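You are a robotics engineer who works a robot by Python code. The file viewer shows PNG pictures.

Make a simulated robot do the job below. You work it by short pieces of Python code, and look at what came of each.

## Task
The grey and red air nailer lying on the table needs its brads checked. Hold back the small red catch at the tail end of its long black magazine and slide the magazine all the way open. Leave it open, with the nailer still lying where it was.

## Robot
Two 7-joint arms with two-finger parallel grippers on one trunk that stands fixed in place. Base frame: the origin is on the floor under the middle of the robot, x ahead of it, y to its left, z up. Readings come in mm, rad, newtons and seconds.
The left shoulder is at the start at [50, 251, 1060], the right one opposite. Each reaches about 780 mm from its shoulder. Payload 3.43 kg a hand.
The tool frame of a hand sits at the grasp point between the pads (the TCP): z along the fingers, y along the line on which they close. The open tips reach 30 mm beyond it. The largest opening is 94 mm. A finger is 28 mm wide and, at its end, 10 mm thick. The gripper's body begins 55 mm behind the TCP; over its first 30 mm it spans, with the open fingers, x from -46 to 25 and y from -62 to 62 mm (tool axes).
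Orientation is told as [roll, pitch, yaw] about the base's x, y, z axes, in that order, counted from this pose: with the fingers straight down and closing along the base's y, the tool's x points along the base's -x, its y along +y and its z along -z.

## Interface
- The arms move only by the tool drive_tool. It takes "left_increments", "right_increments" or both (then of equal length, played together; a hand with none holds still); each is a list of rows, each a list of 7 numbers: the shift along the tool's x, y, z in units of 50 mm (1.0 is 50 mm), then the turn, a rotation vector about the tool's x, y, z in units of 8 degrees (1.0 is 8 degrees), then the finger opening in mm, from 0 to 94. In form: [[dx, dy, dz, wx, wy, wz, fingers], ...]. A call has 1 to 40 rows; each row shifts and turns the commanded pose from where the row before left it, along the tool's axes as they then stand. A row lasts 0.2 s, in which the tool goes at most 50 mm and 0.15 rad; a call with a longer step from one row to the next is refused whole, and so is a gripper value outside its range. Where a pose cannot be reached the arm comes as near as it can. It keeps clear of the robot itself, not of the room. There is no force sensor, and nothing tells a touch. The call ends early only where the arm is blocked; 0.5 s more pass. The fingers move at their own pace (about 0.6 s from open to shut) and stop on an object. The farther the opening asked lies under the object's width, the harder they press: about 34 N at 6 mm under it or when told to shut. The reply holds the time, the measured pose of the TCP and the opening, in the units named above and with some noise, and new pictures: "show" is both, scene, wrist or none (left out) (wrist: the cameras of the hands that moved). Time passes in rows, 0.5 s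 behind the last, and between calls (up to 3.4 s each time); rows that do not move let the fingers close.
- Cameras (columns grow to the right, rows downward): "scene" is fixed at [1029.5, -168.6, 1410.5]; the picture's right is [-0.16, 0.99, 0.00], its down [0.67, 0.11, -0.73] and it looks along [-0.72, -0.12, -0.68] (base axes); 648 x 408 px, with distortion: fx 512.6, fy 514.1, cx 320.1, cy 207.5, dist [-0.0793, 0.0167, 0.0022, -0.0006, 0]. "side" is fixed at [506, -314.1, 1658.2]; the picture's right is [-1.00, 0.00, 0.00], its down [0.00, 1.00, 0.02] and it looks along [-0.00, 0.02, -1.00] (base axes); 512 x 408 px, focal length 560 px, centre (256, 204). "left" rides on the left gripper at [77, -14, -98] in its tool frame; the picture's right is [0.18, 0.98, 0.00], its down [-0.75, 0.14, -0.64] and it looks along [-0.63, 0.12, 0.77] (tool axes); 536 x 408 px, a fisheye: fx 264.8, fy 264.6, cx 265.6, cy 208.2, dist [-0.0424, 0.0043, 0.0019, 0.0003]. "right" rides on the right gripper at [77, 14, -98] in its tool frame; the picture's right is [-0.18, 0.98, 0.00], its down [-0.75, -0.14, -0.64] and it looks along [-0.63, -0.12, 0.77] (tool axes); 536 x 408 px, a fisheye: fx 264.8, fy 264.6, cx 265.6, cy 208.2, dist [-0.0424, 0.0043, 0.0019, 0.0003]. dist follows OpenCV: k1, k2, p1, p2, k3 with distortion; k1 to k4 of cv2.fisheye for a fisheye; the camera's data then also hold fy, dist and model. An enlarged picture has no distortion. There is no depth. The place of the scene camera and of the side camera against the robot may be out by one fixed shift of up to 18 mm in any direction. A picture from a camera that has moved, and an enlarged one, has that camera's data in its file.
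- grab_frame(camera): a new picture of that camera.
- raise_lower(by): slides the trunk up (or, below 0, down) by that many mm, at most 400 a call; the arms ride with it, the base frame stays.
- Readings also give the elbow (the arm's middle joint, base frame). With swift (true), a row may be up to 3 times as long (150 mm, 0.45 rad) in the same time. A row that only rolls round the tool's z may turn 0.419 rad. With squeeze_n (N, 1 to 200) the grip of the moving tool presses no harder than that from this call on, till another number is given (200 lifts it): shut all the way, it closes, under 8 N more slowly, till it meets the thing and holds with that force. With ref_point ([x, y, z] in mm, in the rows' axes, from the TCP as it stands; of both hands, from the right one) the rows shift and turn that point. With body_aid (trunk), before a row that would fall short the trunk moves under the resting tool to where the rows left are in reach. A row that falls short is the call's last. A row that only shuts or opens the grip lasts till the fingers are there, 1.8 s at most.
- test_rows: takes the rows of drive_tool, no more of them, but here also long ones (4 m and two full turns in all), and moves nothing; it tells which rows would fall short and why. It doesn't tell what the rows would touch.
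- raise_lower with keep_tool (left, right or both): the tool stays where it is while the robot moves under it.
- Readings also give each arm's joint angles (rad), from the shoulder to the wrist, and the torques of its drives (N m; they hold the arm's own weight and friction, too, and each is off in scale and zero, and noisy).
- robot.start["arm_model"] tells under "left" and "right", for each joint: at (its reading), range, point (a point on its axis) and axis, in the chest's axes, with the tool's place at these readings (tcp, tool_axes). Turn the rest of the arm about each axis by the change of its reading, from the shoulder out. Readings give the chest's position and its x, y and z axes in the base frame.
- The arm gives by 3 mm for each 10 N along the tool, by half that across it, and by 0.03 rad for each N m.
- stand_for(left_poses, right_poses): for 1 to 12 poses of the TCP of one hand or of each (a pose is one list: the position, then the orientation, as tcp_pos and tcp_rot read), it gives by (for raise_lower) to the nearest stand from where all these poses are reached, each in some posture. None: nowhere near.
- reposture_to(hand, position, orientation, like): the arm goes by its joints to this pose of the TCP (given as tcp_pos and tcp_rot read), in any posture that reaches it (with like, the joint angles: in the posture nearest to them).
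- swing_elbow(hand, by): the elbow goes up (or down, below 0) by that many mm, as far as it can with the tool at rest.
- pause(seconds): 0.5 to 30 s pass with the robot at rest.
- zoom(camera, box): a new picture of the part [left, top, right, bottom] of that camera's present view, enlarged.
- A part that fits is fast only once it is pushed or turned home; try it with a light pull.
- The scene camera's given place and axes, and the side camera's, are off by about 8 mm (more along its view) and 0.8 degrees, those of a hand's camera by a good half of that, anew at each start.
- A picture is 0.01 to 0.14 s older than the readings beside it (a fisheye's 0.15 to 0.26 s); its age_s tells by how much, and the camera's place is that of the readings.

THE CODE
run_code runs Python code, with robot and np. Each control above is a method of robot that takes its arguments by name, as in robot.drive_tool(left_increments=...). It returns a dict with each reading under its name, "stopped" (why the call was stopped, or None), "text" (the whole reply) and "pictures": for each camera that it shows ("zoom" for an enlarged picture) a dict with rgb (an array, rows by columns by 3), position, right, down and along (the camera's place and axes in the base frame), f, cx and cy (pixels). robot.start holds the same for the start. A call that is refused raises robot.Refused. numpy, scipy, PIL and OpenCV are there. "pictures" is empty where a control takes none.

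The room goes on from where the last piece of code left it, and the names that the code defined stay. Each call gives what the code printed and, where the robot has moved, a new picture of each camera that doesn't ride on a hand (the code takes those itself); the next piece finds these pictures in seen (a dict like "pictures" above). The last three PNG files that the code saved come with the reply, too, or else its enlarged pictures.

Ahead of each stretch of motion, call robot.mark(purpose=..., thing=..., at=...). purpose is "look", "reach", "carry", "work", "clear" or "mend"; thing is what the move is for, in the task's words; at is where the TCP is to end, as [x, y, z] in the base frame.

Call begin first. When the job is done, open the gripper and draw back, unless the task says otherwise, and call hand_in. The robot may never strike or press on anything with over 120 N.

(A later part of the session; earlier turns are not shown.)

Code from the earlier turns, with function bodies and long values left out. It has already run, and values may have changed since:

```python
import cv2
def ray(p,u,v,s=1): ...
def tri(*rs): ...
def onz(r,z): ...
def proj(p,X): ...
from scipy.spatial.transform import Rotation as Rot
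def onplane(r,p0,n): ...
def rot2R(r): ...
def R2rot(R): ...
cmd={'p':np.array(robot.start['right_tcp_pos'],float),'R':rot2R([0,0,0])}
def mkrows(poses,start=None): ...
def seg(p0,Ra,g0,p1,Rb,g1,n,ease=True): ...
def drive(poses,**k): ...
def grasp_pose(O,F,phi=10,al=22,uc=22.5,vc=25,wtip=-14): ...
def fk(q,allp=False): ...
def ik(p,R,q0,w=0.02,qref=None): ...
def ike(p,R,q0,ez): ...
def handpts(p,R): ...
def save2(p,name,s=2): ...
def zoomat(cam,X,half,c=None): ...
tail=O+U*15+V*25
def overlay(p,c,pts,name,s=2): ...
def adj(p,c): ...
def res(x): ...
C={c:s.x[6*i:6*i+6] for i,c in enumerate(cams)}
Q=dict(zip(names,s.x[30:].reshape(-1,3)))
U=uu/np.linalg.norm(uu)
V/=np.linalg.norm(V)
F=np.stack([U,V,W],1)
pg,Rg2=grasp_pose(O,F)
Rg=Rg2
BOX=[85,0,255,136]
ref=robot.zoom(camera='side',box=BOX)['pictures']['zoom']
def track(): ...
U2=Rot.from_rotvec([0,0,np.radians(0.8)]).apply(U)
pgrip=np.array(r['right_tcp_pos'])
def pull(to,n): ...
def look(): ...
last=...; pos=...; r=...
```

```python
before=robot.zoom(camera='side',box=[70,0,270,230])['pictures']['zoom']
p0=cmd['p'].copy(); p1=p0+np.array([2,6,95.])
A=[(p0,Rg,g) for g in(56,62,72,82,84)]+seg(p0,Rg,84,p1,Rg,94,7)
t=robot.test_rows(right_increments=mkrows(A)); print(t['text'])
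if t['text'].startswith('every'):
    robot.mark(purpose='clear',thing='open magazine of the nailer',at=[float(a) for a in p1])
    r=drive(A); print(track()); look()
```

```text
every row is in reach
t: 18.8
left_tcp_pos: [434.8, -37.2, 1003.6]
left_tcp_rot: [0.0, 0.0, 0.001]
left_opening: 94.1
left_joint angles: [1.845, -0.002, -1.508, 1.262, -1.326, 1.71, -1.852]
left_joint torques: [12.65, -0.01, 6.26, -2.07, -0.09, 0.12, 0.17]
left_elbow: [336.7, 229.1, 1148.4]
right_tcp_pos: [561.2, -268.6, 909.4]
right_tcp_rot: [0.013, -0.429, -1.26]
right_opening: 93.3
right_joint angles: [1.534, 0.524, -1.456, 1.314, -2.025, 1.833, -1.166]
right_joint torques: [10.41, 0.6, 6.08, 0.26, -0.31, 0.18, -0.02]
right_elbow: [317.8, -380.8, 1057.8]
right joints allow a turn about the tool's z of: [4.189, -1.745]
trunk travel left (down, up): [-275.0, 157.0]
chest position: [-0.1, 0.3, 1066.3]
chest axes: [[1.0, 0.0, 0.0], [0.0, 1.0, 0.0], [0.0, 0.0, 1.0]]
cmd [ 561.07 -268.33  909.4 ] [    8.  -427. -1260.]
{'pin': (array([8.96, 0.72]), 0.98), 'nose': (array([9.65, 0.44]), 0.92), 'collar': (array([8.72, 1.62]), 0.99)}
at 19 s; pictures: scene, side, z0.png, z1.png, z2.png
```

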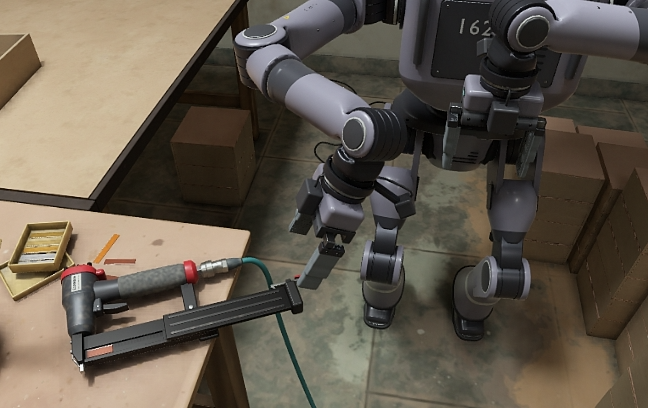

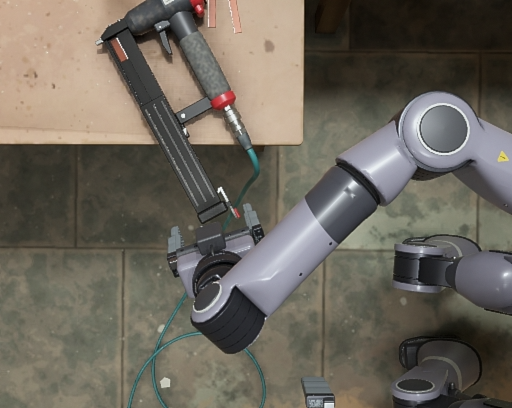

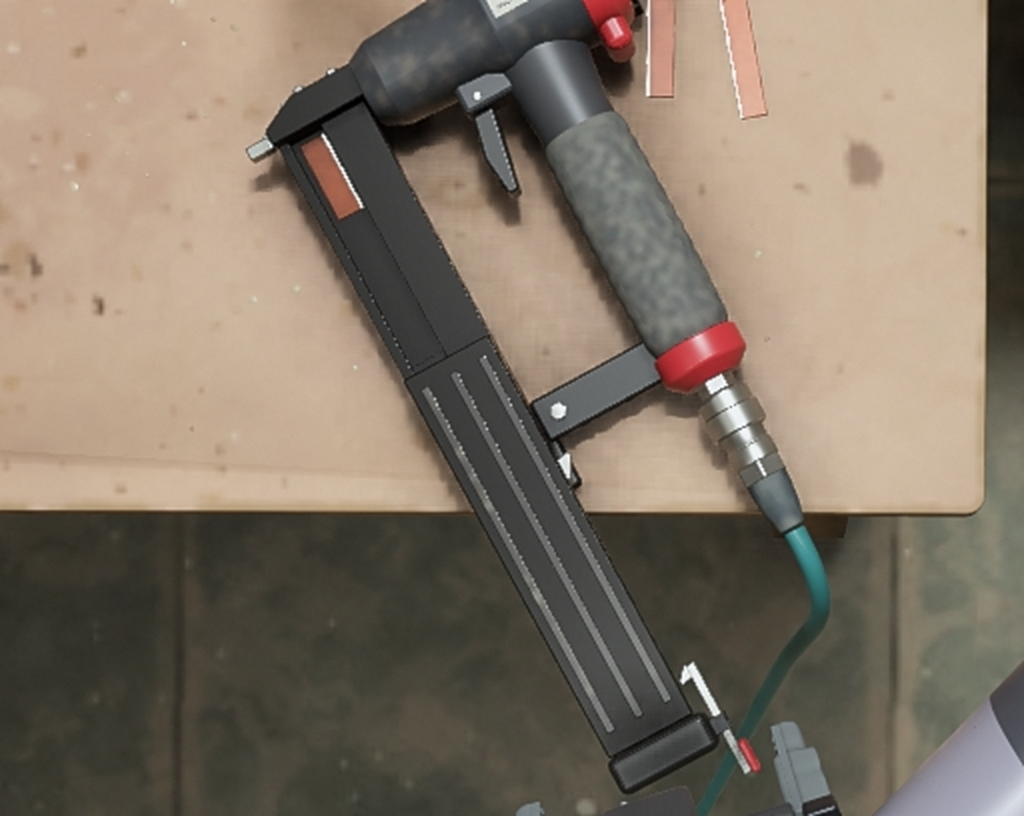

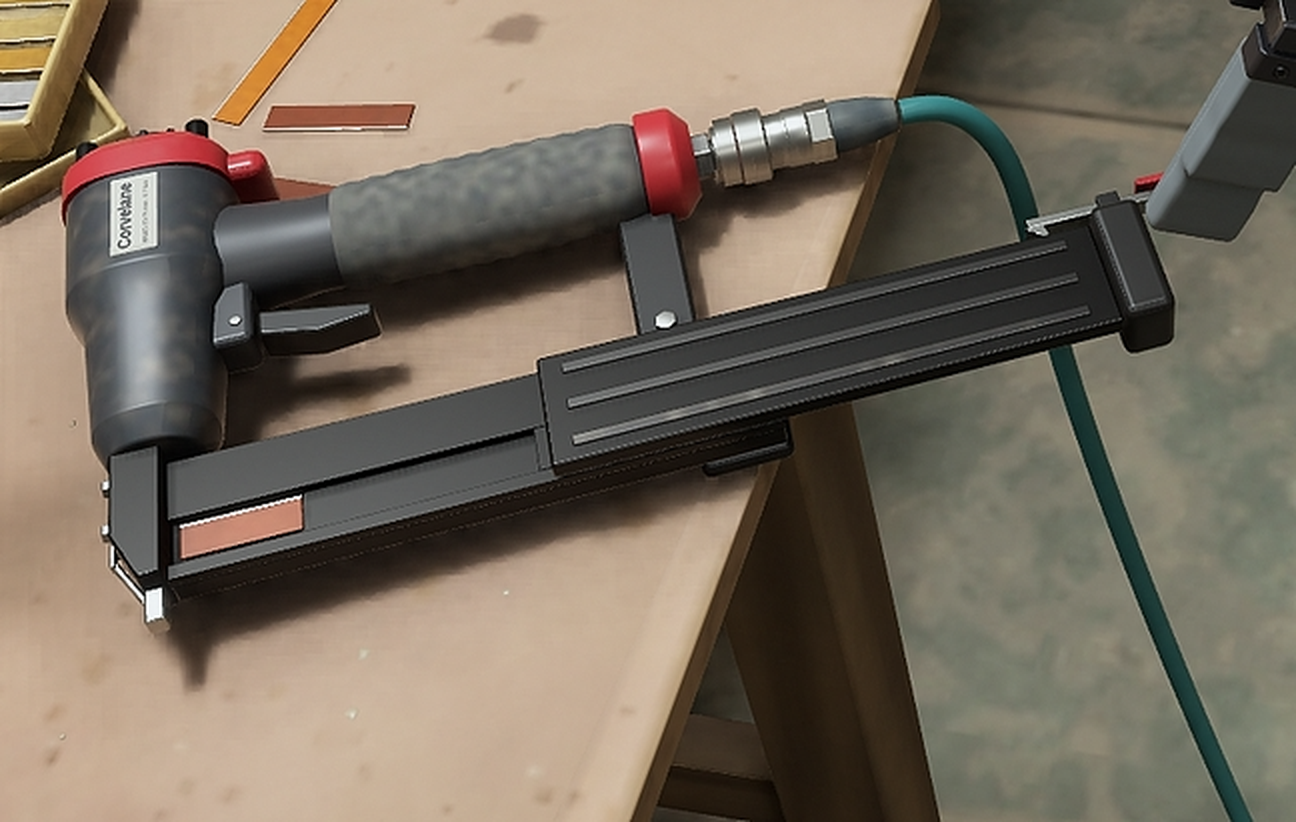

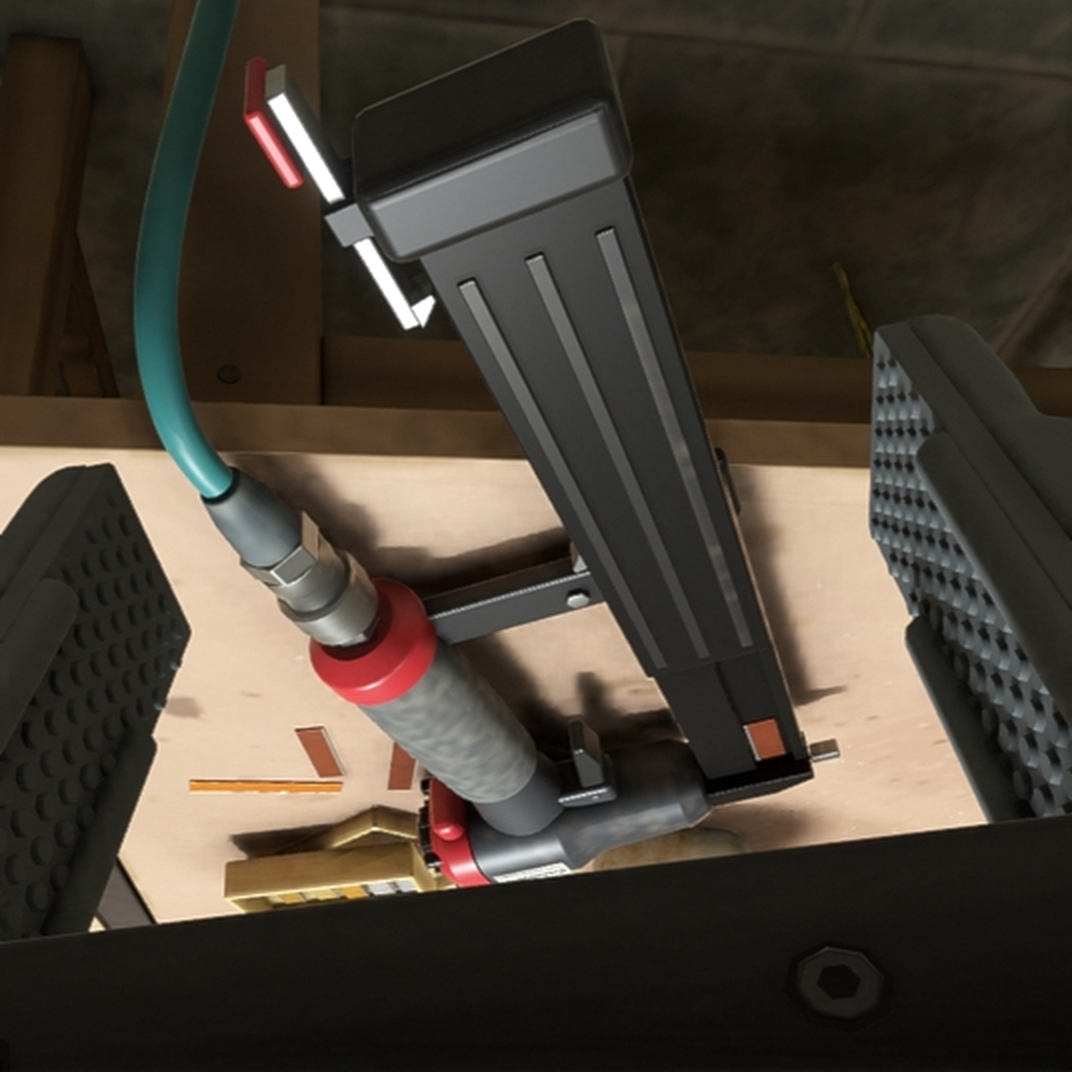

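Request:
hand_in()

```text
Handed in.
```

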